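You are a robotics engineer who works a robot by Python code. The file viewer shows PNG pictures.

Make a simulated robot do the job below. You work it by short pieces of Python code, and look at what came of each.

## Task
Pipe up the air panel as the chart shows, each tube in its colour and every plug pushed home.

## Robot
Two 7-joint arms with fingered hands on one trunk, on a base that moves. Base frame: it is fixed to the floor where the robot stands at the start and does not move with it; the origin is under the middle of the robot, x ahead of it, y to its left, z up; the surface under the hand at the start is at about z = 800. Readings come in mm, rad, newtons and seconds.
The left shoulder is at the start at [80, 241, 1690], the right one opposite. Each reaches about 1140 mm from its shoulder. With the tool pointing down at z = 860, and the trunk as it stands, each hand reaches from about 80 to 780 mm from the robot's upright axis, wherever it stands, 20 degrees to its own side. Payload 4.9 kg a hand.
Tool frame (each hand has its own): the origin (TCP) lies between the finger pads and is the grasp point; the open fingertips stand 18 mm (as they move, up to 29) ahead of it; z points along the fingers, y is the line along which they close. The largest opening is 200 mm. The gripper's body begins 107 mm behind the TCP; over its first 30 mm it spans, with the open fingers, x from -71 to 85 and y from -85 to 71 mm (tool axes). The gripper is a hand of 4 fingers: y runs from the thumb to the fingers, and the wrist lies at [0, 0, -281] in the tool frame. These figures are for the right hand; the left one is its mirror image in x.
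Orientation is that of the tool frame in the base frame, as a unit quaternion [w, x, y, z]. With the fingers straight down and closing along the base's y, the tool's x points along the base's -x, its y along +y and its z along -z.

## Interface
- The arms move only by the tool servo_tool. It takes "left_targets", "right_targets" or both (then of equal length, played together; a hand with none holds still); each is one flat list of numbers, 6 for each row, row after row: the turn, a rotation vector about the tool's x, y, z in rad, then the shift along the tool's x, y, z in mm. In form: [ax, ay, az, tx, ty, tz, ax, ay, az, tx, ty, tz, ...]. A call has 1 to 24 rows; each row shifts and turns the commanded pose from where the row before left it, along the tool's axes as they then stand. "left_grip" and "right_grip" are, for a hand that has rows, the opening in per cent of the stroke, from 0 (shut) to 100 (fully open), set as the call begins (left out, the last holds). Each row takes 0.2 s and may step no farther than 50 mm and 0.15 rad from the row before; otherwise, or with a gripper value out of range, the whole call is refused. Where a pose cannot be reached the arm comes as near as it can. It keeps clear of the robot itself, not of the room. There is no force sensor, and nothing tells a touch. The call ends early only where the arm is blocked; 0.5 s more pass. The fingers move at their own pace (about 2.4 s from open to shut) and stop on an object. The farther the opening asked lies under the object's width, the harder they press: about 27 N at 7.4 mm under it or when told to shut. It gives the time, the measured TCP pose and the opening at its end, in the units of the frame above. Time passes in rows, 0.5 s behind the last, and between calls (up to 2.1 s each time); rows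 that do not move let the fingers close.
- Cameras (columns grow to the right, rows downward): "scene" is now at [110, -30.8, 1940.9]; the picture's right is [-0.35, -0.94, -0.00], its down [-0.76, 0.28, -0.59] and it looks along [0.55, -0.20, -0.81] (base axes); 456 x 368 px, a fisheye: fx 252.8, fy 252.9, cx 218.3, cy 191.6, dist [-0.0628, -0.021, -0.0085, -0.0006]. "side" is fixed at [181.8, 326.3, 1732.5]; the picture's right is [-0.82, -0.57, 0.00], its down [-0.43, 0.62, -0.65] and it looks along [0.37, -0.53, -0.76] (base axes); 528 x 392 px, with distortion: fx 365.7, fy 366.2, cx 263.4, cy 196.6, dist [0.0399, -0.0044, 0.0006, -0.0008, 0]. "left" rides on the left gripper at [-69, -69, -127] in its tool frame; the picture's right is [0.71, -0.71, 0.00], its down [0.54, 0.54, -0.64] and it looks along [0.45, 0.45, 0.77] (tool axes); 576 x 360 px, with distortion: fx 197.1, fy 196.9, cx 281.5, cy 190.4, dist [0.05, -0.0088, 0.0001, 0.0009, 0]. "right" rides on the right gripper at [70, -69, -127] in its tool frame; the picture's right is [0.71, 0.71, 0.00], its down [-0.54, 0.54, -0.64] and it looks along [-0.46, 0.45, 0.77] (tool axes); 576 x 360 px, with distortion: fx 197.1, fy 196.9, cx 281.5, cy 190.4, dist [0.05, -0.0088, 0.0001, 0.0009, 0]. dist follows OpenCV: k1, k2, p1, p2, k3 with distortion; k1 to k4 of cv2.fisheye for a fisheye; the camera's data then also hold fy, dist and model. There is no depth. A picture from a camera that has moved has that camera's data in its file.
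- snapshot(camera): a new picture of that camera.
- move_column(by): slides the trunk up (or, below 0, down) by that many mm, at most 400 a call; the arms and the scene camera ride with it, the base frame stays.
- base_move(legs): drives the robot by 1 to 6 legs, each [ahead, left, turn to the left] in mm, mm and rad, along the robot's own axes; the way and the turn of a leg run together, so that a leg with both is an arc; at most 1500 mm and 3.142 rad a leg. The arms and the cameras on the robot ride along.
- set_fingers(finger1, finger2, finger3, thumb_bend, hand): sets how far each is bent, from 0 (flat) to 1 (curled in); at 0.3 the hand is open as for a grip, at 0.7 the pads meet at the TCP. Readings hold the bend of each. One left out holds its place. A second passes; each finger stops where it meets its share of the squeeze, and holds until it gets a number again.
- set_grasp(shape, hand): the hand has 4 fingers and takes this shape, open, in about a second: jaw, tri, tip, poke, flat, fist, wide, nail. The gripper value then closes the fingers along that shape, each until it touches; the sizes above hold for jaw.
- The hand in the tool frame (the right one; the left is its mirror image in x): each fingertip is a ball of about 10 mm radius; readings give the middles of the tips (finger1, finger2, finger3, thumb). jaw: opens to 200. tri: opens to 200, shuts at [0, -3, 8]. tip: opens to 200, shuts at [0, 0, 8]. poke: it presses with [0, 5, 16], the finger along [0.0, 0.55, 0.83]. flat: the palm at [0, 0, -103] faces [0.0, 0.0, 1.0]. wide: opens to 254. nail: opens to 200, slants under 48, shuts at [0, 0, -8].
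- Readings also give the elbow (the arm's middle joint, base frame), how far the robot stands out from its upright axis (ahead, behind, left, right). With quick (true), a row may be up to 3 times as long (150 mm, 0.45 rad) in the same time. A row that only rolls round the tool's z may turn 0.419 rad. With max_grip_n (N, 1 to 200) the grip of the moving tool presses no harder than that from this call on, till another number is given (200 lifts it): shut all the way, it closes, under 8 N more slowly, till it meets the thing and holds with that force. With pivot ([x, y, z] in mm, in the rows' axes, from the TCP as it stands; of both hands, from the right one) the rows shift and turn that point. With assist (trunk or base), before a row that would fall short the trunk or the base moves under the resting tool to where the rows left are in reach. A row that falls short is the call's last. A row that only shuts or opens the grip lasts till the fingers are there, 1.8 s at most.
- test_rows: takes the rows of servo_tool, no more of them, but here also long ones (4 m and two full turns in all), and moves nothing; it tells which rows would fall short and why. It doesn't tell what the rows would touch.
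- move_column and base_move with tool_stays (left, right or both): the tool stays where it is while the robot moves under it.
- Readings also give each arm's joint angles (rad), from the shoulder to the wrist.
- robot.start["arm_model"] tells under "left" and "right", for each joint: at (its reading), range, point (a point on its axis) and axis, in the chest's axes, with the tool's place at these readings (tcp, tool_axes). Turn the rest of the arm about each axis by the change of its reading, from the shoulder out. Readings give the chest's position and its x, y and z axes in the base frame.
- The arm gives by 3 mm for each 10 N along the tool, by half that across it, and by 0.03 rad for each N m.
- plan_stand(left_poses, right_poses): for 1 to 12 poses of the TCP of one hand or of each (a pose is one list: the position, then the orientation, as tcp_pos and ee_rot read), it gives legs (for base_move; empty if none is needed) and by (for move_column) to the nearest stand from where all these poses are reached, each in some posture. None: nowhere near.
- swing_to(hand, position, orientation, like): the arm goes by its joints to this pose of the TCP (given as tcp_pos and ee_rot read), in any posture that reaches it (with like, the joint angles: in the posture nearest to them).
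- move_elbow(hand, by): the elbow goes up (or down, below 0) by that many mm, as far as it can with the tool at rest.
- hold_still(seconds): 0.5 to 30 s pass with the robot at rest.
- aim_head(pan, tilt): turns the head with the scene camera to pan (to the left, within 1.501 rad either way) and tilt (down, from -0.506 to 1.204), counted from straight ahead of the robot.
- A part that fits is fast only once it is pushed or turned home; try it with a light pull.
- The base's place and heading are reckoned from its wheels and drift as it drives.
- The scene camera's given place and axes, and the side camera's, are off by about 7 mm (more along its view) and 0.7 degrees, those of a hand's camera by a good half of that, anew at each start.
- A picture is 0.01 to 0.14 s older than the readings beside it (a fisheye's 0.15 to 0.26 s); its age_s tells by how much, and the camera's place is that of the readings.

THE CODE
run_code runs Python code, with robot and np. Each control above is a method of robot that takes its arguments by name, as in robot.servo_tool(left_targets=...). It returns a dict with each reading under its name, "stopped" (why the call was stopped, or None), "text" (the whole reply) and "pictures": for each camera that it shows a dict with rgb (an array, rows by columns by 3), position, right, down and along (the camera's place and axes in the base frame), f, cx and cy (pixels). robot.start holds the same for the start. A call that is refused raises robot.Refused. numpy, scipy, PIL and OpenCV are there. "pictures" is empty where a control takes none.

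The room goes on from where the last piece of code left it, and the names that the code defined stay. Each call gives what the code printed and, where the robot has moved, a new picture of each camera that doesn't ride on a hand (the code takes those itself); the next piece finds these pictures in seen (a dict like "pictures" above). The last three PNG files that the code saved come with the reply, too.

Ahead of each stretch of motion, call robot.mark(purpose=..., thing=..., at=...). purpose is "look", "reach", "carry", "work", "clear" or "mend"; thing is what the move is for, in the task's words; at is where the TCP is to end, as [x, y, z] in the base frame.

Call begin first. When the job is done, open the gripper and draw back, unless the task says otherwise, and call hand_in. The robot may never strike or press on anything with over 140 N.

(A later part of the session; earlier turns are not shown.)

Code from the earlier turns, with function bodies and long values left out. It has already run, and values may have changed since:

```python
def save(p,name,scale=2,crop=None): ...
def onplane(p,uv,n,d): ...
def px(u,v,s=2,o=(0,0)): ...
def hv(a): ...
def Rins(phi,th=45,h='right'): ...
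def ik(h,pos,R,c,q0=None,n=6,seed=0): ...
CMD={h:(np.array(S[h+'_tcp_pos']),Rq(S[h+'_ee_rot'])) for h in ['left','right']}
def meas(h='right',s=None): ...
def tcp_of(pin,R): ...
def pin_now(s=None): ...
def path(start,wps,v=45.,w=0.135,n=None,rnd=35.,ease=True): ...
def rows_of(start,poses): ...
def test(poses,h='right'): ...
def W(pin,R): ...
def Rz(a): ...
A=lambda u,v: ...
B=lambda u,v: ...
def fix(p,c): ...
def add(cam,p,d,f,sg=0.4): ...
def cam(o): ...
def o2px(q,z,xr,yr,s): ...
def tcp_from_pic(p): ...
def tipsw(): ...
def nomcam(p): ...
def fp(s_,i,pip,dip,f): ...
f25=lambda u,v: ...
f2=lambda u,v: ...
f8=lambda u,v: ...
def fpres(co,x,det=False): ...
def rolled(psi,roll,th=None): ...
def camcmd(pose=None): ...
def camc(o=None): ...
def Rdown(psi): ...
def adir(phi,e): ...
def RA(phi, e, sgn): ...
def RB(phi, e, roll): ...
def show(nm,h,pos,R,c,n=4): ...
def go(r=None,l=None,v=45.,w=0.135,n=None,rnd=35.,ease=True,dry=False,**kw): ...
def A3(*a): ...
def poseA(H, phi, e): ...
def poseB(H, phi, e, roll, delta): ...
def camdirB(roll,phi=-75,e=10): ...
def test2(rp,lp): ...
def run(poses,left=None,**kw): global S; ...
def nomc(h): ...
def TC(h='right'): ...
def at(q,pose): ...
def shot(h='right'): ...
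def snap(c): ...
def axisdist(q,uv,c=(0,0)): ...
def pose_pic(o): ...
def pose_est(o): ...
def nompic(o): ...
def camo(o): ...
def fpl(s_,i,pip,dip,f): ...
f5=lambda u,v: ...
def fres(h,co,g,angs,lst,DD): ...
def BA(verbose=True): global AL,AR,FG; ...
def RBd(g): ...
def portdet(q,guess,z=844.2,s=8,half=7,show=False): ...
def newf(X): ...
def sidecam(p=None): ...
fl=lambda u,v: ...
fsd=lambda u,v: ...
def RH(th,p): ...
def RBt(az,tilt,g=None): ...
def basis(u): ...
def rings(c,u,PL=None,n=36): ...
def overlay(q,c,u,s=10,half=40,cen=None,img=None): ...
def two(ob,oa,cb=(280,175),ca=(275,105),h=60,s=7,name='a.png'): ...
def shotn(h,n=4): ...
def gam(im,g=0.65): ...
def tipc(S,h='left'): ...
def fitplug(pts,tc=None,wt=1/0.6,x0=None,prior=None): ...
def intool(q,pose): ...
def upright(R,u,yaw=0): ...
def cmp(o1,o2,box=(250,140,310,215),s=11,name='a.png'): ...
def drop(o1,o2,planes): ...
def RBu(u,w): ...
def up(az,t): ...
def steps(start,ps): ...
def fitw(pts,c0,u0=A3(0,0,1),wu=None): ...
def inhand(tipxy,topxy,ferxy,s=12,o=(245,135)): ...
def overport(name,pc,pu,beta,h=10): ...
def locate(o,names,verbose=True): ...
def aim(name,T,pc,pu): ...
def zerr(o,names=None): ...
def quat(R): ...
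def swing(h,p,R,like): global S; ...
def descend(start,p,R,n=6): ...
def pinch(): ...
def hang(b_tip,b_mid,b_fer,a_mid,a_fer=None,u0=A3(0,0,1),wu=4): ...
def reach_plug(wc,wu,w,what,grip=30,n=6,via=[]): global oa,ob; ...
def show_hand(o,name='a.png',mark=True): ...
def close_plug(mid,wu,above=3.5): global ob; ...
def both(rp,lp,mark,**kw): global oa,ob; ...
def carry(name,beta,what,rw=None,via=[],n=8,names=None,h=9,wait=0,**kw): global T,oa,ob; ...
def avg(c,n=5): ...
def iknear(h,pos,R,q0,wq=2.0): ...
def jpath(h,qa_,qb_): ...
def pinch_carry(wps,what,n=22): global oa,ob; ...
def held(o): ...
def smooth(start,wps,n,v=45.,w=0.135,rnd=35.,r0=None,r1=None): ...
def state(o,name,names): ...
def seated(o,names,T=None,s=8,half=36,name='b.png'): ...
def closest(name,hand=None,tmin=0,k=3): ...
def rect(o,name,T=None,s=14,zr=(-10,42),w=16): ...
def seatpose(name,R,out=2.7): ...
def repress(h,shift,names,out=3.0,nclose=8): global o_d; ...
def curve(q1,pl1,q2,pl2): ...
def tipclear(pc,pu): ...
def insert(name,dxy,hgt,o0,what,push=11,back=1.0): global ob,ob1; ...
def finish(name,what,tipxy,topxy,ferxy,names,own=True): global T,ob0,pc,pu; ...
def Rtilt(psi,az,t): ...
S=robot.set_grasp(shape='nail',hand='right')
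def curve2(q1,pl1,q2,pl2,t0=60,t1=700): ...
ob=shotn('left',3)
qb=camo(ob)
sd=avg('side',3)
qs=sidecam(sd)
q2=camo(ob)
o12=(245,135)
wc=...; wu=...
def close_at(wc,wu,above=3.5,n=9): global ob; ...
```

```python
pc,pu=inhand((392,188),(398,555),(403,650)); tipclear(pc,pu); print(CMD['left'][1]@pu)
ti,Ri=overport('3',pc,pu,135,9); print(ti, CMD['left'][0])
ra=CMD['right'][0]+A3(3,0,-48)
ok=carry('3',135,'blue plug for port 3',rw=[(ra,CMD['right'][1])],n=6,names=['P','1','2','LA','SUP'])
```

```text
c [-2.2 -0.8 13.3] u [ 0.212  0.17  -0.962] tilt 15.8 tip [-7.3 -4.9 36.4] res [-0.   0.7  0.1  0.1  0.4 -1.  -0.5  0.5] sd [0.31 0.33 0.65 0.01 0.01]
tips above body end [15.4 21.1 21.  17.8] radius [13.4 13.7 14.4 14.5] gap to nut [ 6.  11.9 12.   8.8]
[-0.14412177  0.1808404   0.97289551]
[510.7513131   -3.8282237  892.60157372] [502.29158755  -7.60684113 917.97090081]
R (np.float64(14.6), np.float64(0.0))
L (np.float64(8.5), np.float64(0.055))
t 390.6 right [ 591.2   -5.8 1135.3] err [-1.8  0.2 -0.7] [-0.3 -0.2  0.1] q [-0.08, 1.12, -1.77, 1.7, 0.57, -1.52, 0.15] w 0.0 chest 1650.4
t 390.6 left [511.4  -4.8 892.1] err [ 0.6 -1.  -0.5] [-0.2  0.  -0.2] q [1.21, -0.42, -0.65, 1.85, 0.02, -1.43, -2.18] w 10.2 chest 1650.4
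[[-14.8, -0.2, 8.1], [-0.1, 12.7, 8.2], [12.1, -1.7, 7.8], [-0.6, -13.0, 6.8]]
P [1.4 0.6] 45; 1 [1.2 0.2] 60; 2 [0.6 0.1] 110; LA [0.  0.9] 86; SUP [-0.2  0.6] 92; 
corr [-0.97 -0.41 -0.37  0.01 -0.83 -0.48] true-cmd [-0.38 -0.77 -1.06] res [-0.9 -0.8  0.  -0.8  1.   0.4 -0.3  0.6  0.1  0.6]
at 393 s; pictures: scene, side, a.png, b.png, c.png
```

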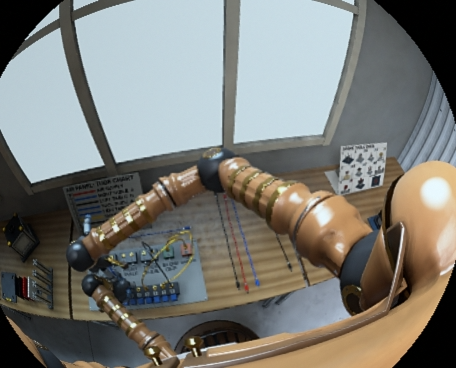

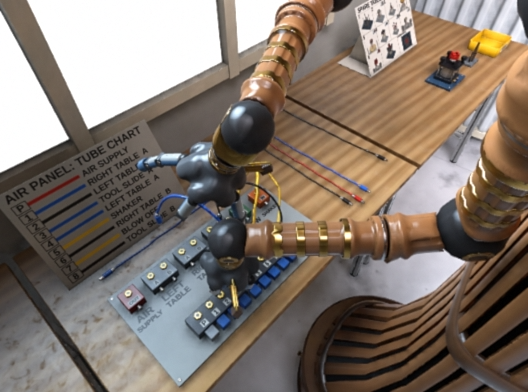

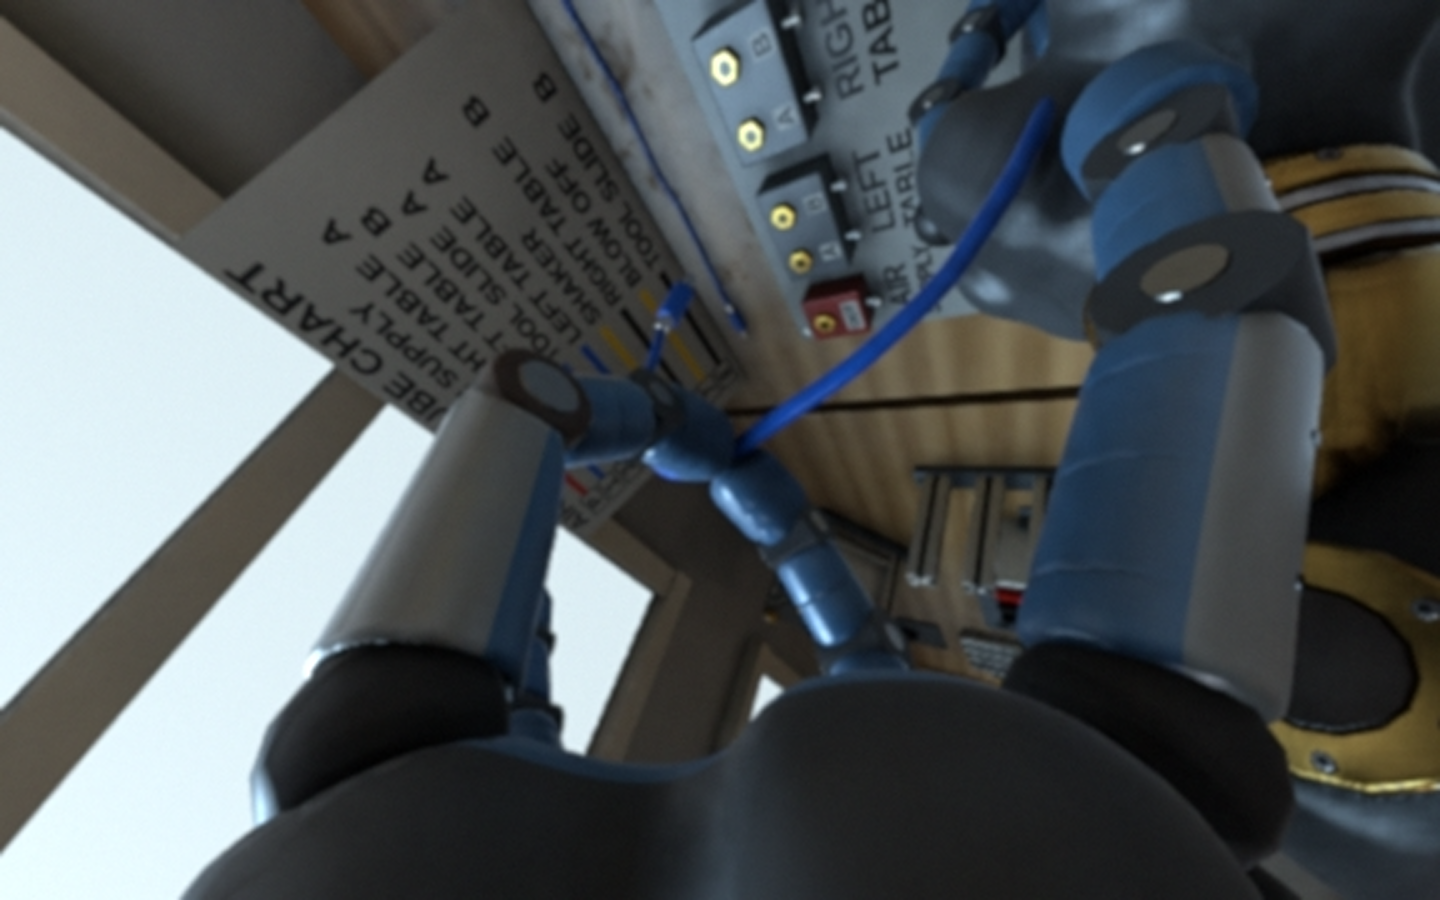

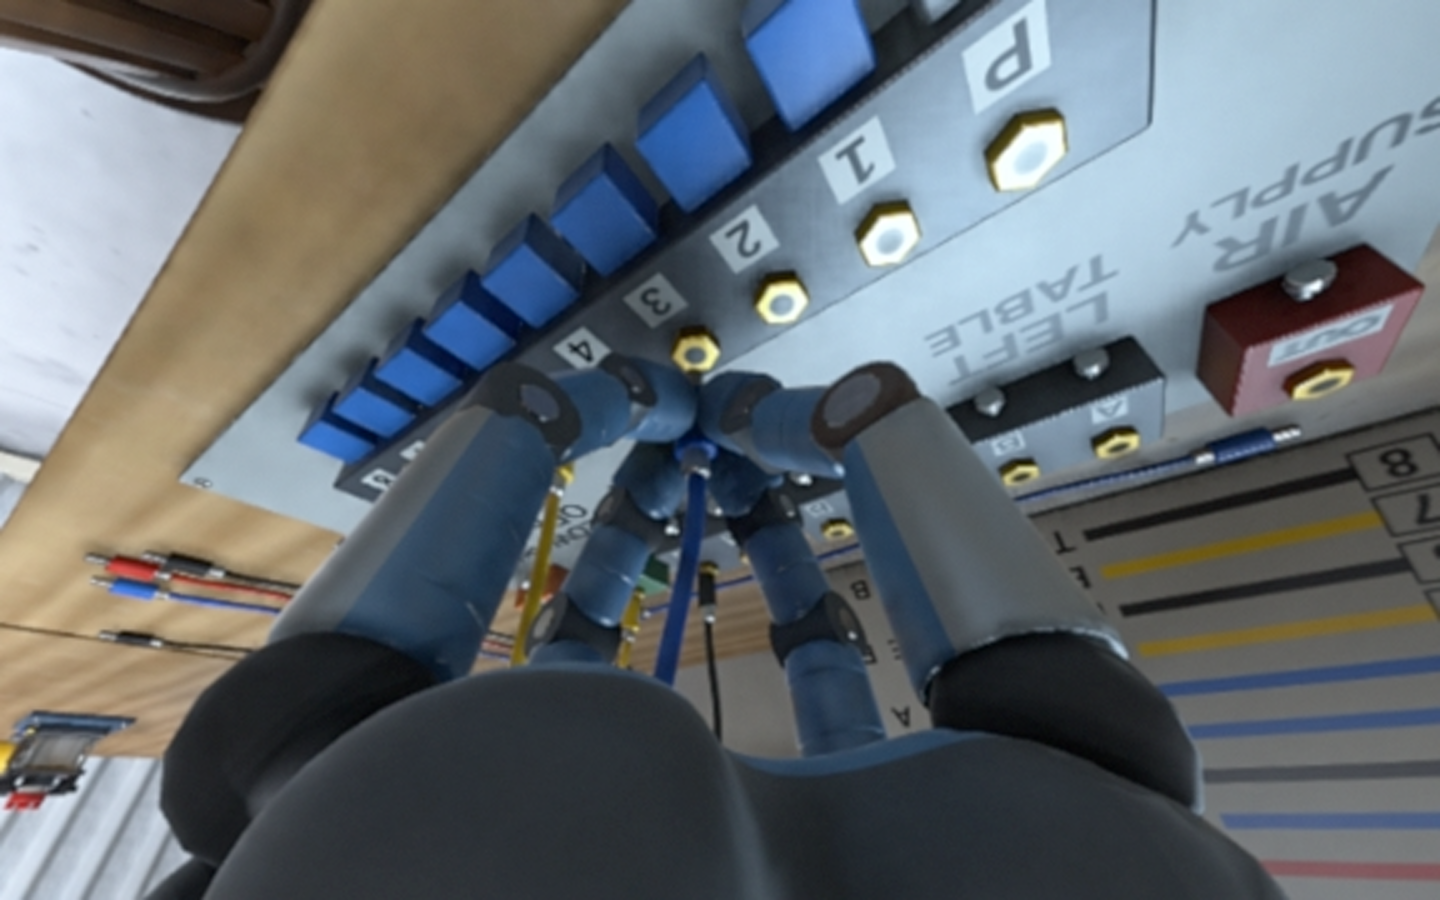

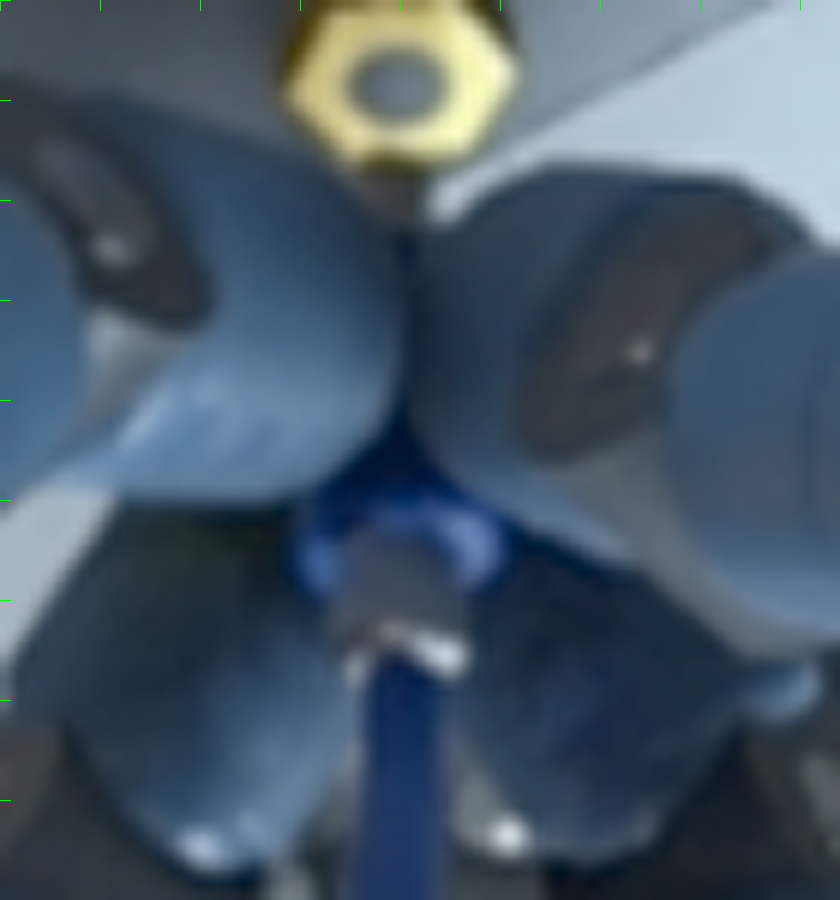

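```python
finish('3','blue plug for port 3',(397,198),(400,555),(403,652),['1','2','LA','SUP'],own=True)
oa=shot('right'); save(oa['p'],'b.png',2)
```

```text
corr [-0.81 -0.32 -0.17  0.09 -0.48 -0.63] true-cmd [-0.23 -0.67 -0.87] res [-0.6 -1.2  0.5  0.1 -0.4  0.5  0.1  0.4  0.1  0.2]
c [-2.2 -1.  12.5] u [ 0.187  0.156 -0.97 ] tilt 14.1 tip [-6.7 -4.7 35.8] res [-0.2  0.4 -0.1  0.1  0.2 -0.6  0.1 -0.1] sd [0.32 0.34 0.67 0.01 0.01]
tip off [ 0.3 -0.8 11.9] axis [-0.027  0.016  0.999] body end above port 21.9
t 394.4 left [510.8  -4.8 879.7] err [ 0.2 -1.6  3. ] [-0.3 -0.1 -0.2] q [1.23, -0.42, -0.66, 1.82, 0.02, -1.4, -2.2] w 10.5 chest 1648.3
entry lag [-0.4 -0.4  2.9]
t 396.9 left [512.8  -4.5 869.5] err [ 2.2 -1.3 -0.2] [-0.3  0.3 -0.1] q [1.22, -0.41, -0.66, 1.79, 0.02, -1.39, -2.18] w 10.5 chest 1648.7
rest lag [ 0.7 -0.2  0.1] [[-14.8, -0.2, 8.1], [0.3, 13.8, 8.3], [11.9, -0.8, 7.5], [-0.6, -13.0, 6.8]]

corr [-0.43 -0.15 -0.52 -0.09 -0.17 -0.56] true-cmd [ 0.65 -0.62 -1.18] res [-0.1 -0.6  0.2  0.  -0.1  0.4 -0.2  0.1]
body end above port [ 0.3  0.3 -1.3] cam lag [ 0.9  0.1 -0.3]
at 399 s; pictures: scene, side, a.png, b.png
```

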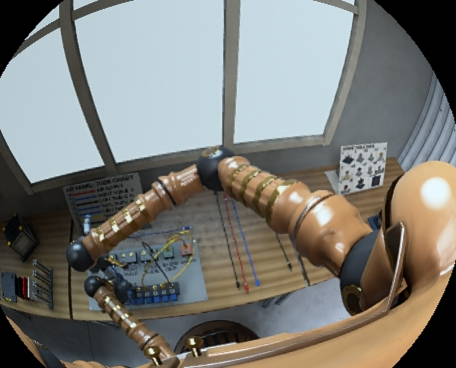

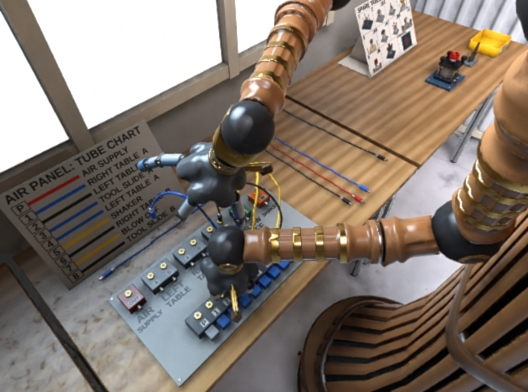

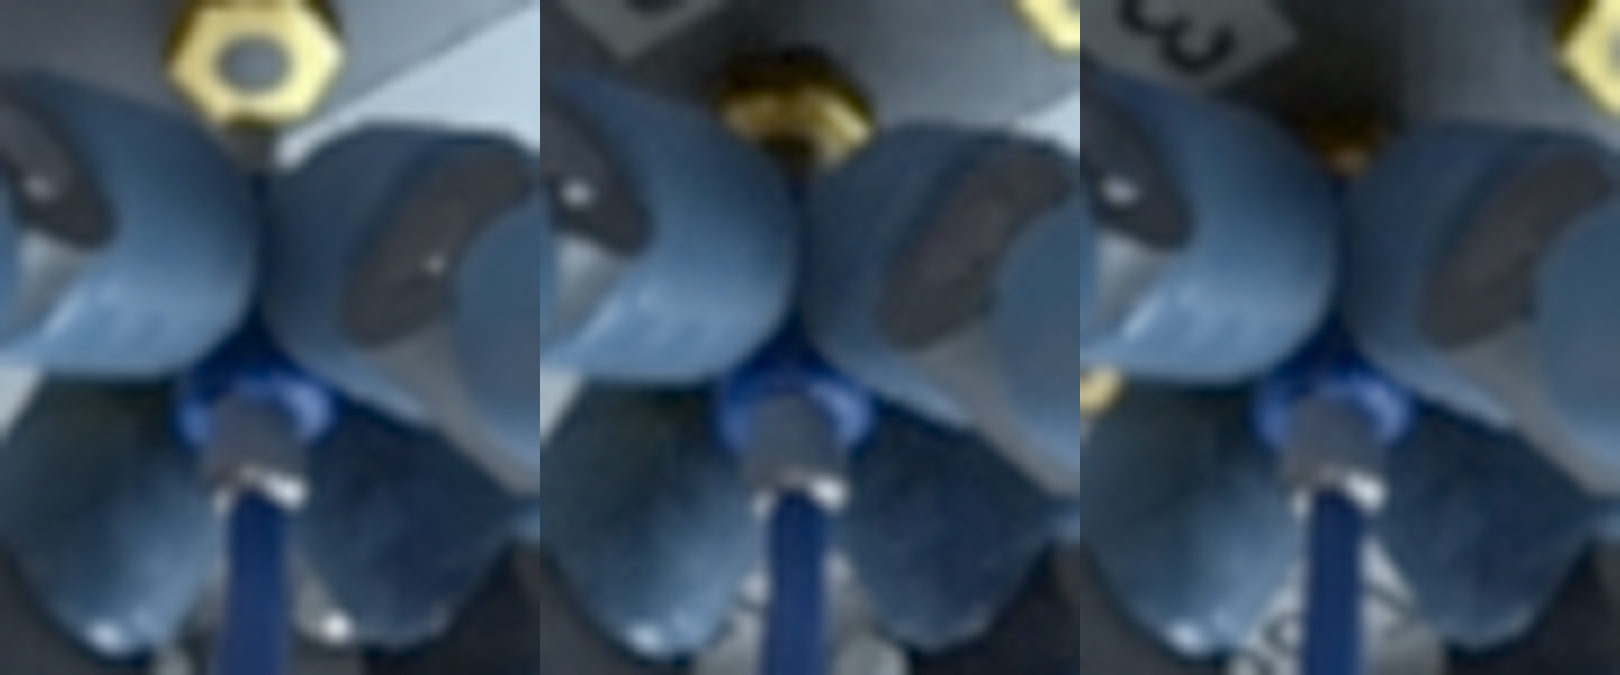

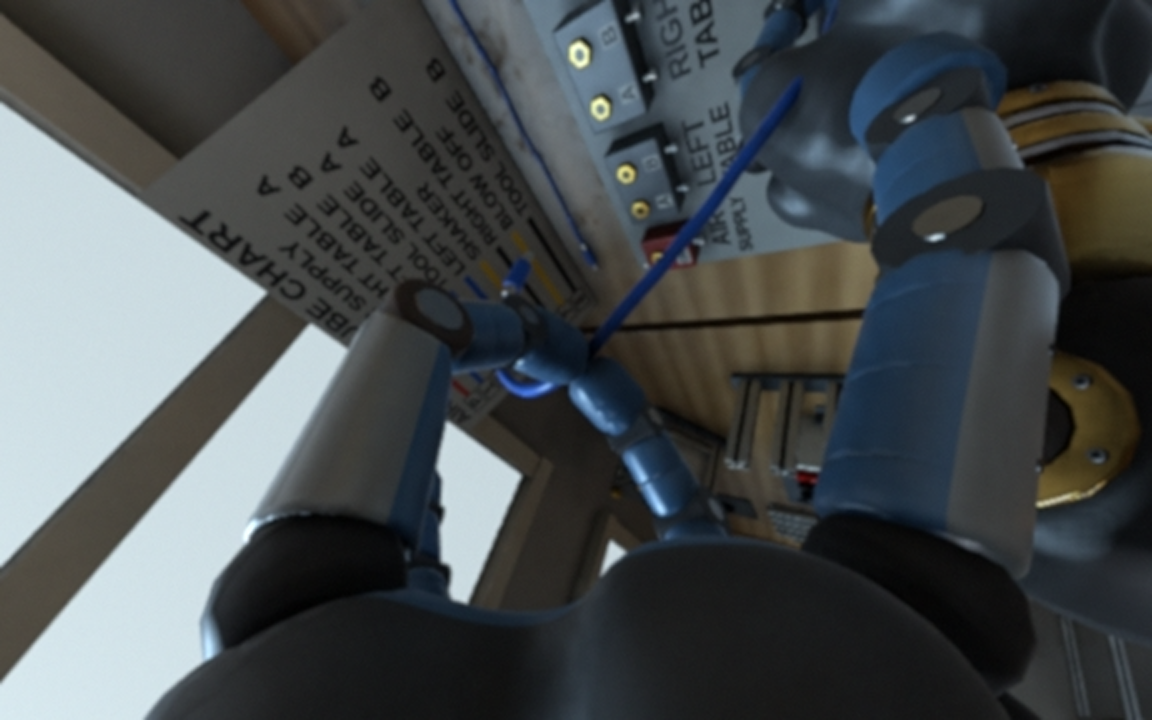

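```python
t0,R0=CMD['left']
Rw=RBu(A3(0,0,1),up(81,29)); Rm=RBu(A3(0,0,1),up(110,29))
lp=[(t0,R0)]*2+smooth(CMD['left'],[(t0+A3(0,0,28)+10*hv(135),R0),(A3(480,70,940),RBu(A3(0,0,1),up(130,27))),(A3(570,115,975),Rm),(A3(705,75,985),Rw)],18,r0=4,r1=5,rnd=20)
rp=smooth(CMD['right'],[(A3(596,-18,1110),RH(188,-24)),(A3(600,-35,1085),RH(185,-10))],12)
ok=both(rp,lp,('reach','blue plug for TOOL SLIDE A',A3(705,-25,935)),left_grip=30)
sd=avg('side',1); save(sd,'c.png',2.5)
```

```text
R (np.float64(10.6), np.float64(0.059))
L (np.float64(28.4), np.float64(0.088))
t 404.9 right [ 598.8  -35.3 1083.5] err [-1.2 -0.3 -1.5] [ 0.1 -0.2  0.2] q [-0.03, 1.07, -1.68, 1.52, 0.89, -1.44, -0.03] w 0.0 chest 1648.8
t 404.9 left [705.2  74.5 985.9] err [ 0.2 -0.5  0.9] [-0.1 -0.1  0.4] q [0.83, 0.5, -0.76, 1.2, 0.83, -1.71, -2.61] w 60.3 chest 1648.8
at 406 s; pictures: scene, side, a.png, b.png, c.png
```

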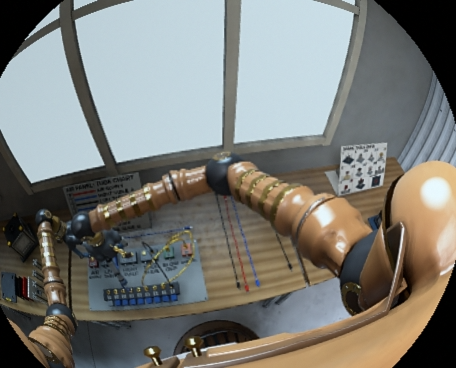

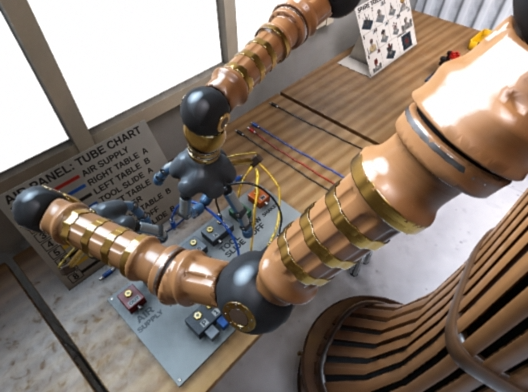

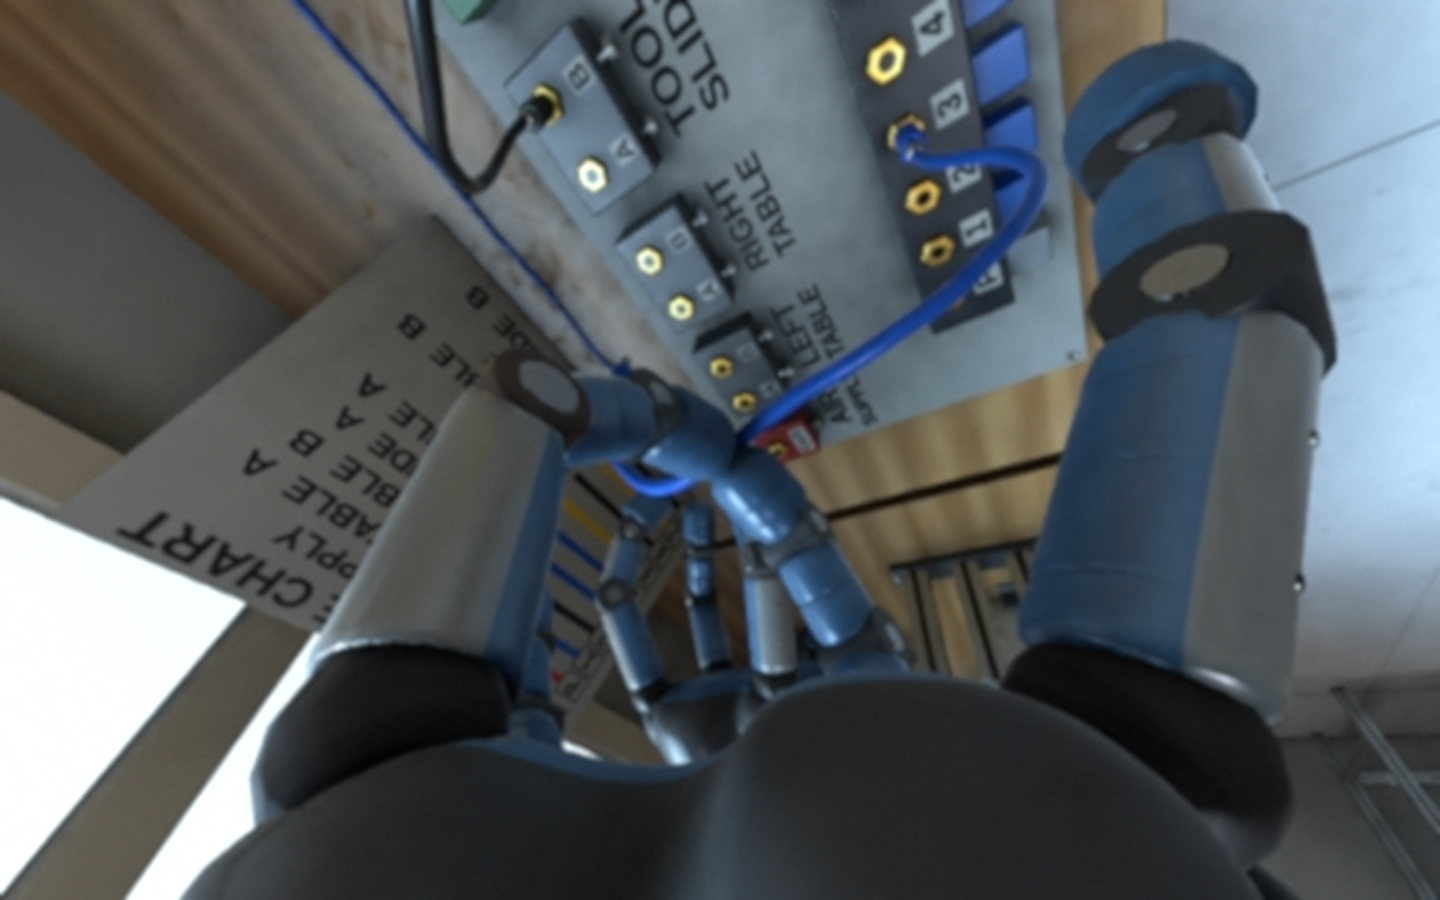

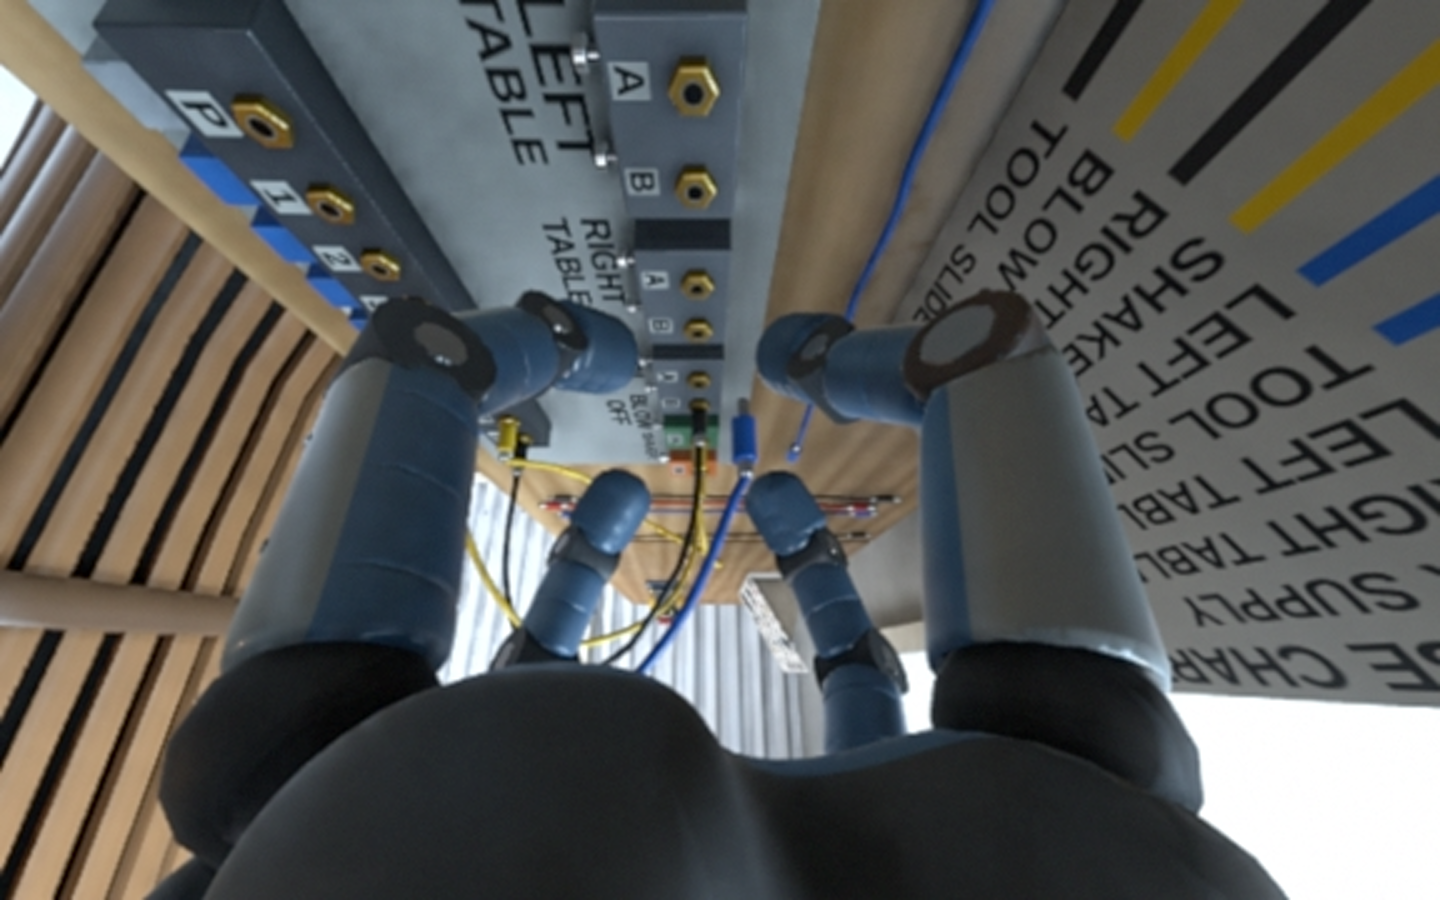

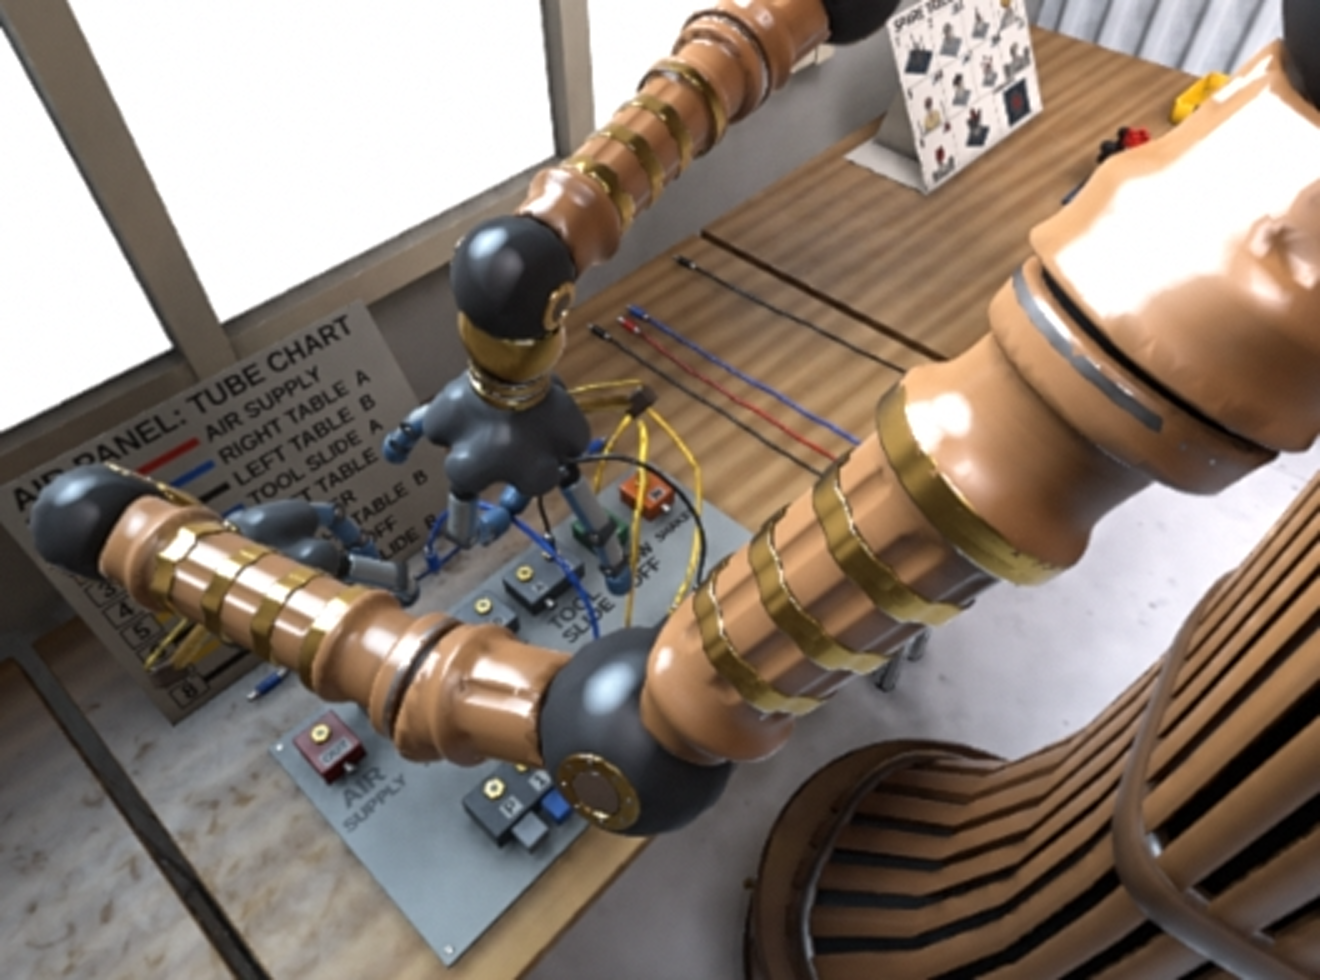

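```python
ob=shotn('left',3); qb=camo(ob); sd=avg('side',3); qs=sidecam(sd)
save(ob['p'],'a.png',12,(265,140,325,215)); save(sd,'b.png',16,(150,200,200,250))
wc,wu=fitw([(qb,-22.9,f25(743,403),.5),(qb,0,f25(744,437),.5),(qb,22,f25(747,473),.5),(qs,0,f25(433,562),1.)],A3(705,-25,935),wu=30)
```

```text
c [715.2 -24.1 934. ] u [0.018 0.024 1.   ] tilt 1.7 az 53.0 res [-0.1 -1.   0.5  0.3 -0.5  0.5  0.2 -0.8  0.5  0.7]
at 406 s; pictures: a.png, b.png
```

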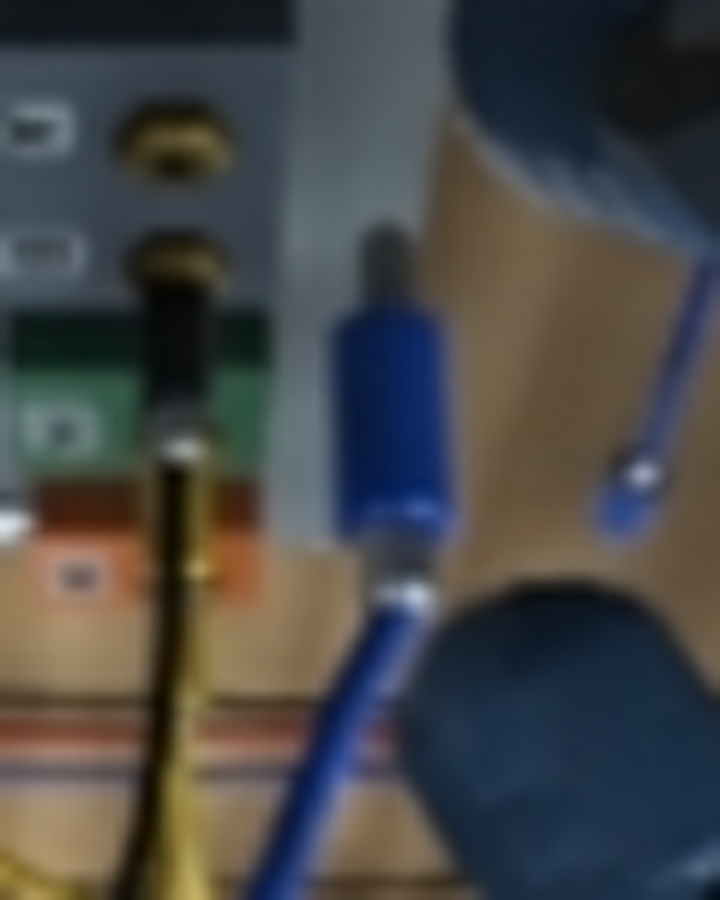

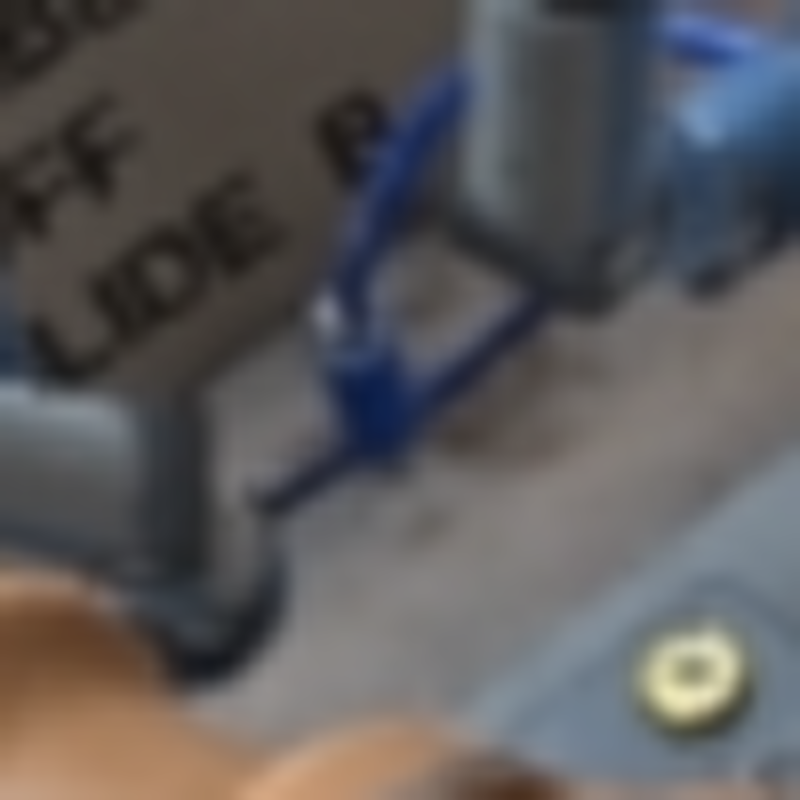

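```python
v1=[(qb,-22.9,px(387,243,12,(265,140)),.5),(qb,13,px(398,525,12,(265,140)),.5),(qb,22,px(402,598,12,(265,140)),.5),(qs,22,px(342,312,16,(150,200)),1.),(qs,0,px(372,395,16,(150,200)),1.)]
wc,wu=fitw(v1,wc,wu=30)
ok=reach_plug(wc,wu,up(88,30),'blue plug for TOOL SLIDE A',grip=28,n=6)
save(dict(rgb=gam(ob['p']['rgb'],.8)),'b.png',2.5); save(oa['p'],'c.png',2)
```

```text
c [715.2 -21.9 934.8] u [ 0.007 -0.007  1.   ] tilt 0.6 az -42.0 res [ 0.1  0.2  0.  -0.2 -0.2 -0.   0.   0.  -0.3 -0.2  0.2 -0.2]
in-hand tilt 30.4
(np.float64(22.8), np.float64(0.042))
every row is in reach
left fingertips at the last pose, as now bent (base frame): [[688.0, 2.0, 925.0], [687.0, -47.0, 954.0], [744.0, -48.0, 954.0], [745.0, 1.0, 925.0]]
t 407.8 left [716.7 -17.8 946.9] err [1.4 0.2 1.1] [-0.1 -0.1 -0.1] q [0.72, 0.42, -0.75, 1.21, 0.8, -1.56, -2.43] w 55.9 chest 1649.7
at 409 s; pictures: scene, side, a.png, b.png, c.png
```

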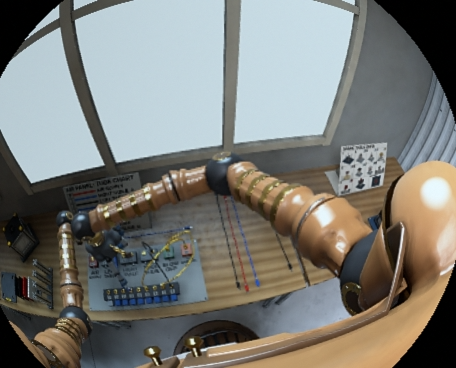

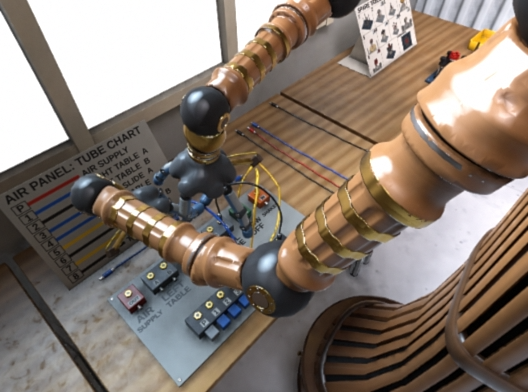

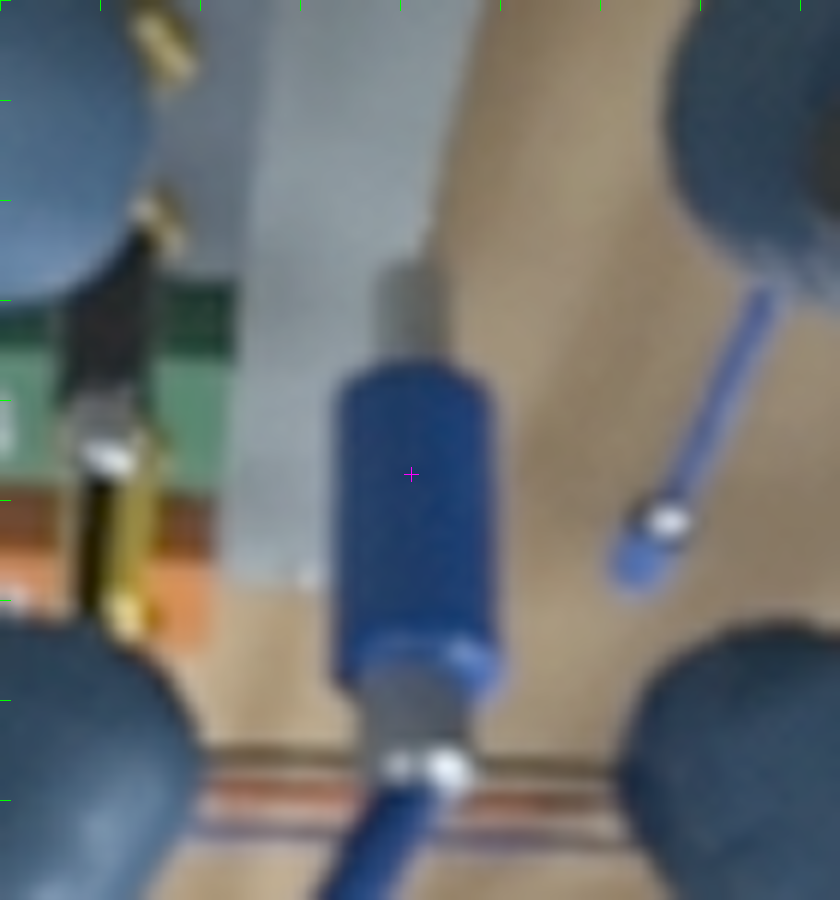

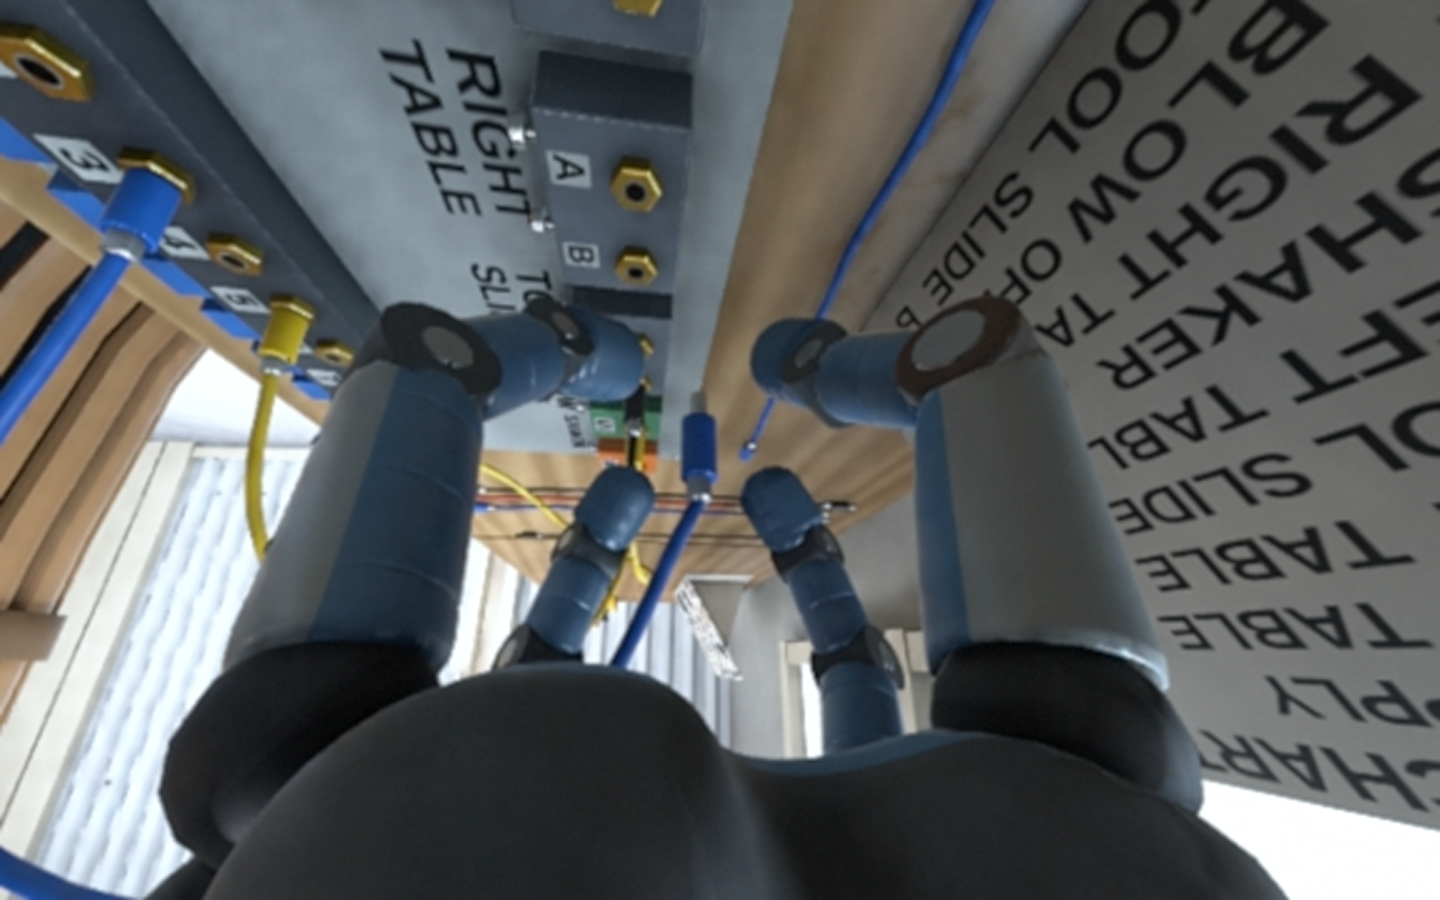

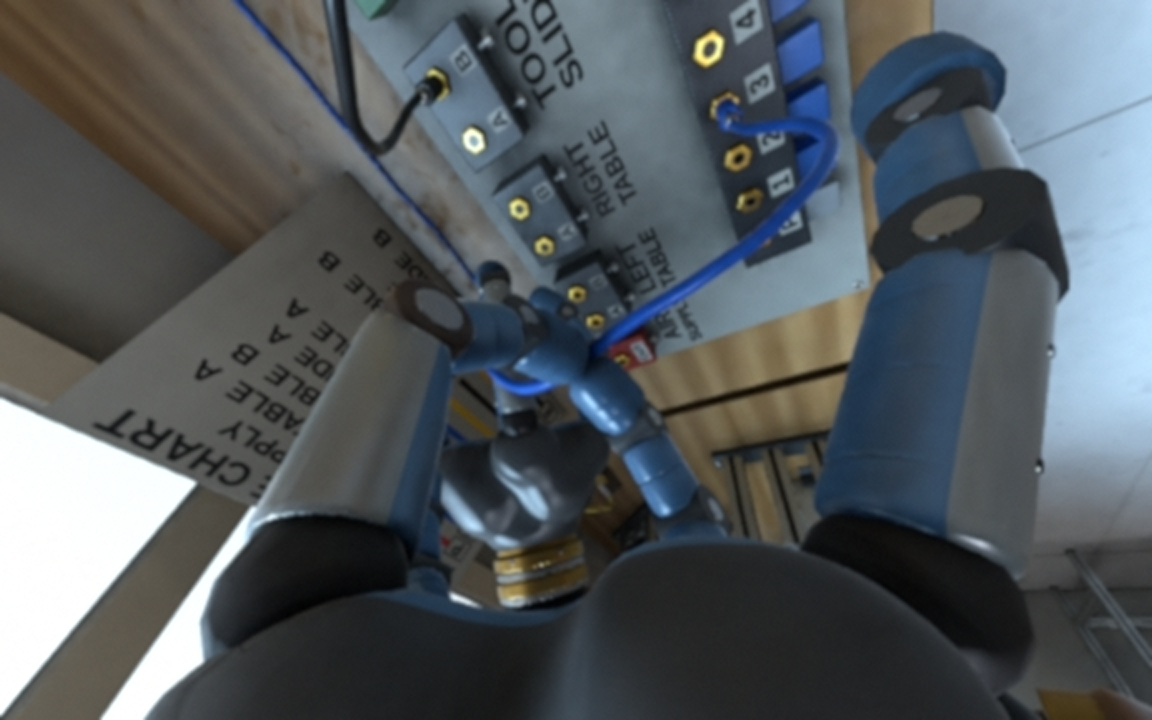

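```python
q2=camo(ob)
v2=[(q2,-22.9,px(413,283,12,o12),.3),(q2,13,px(416,678,12,o12),.4),(q2,22,px(418,768,12,o12),.4),(q2,-13,px(415,395,12,o12),.5)]
wc2,wu2=fitw(v2,wc,wu=60)
wc3,wu3=fitw(v2+v1[:3],wc,wu=60)
print(pose_est(ob)[1].T@(wc2-pose_est(ob)[0]))
```

```text
c [715.5 -48.4 931.8] u [ 0.015 -0.003  1.   ] tilt 0.9 az -13.0 res [ 0.4  0.8 -0.1 -1.5 -0.4  1.4 -0.  -1.2  0.9 -0.2]
c [715.2 -46.6 931. ] u [0.011 0.01  1.   ] tilt 0.8 az 44.0 res [-0.2 -3.5 -0.9 -5.  -1.4 -2.  -0.5 -3.9  2.4 12.1  2.4  8.   2.3  7.1
  0.6  0.6]
[13.81187856 13.6949837  28.06969956]
at 409 s; pictures: none, as the robot has not moved
```

```python
wcx=A3(715,-28,934.5); Rg=RBu(A3(0,0,1),up(68,31)); tg=wcx+A3(0,0,3.5)-8*Rg[:,2]
lp=path(CMD['left'],[(tg,Rg)],n=4)
ok=both(None,lp,('reach','blue plug for TOOL SLIDE A',tg))
ob=shotn('left',2); show_hand(ob)
```

```text
L (np.float64(2.1), np.float64(0.121))
t 412.4 left [719.3 -25.4 947.5] err [ 2.8 -1.2  2.6] [-0.1  0.1  0.2] q [0.62, 0.56, -0.79, 1.0, 0.9, -1.62, -2.73] w 55.9 chest 1649.6
at 416 s; pictures: scene, side, b.png, a.png
```

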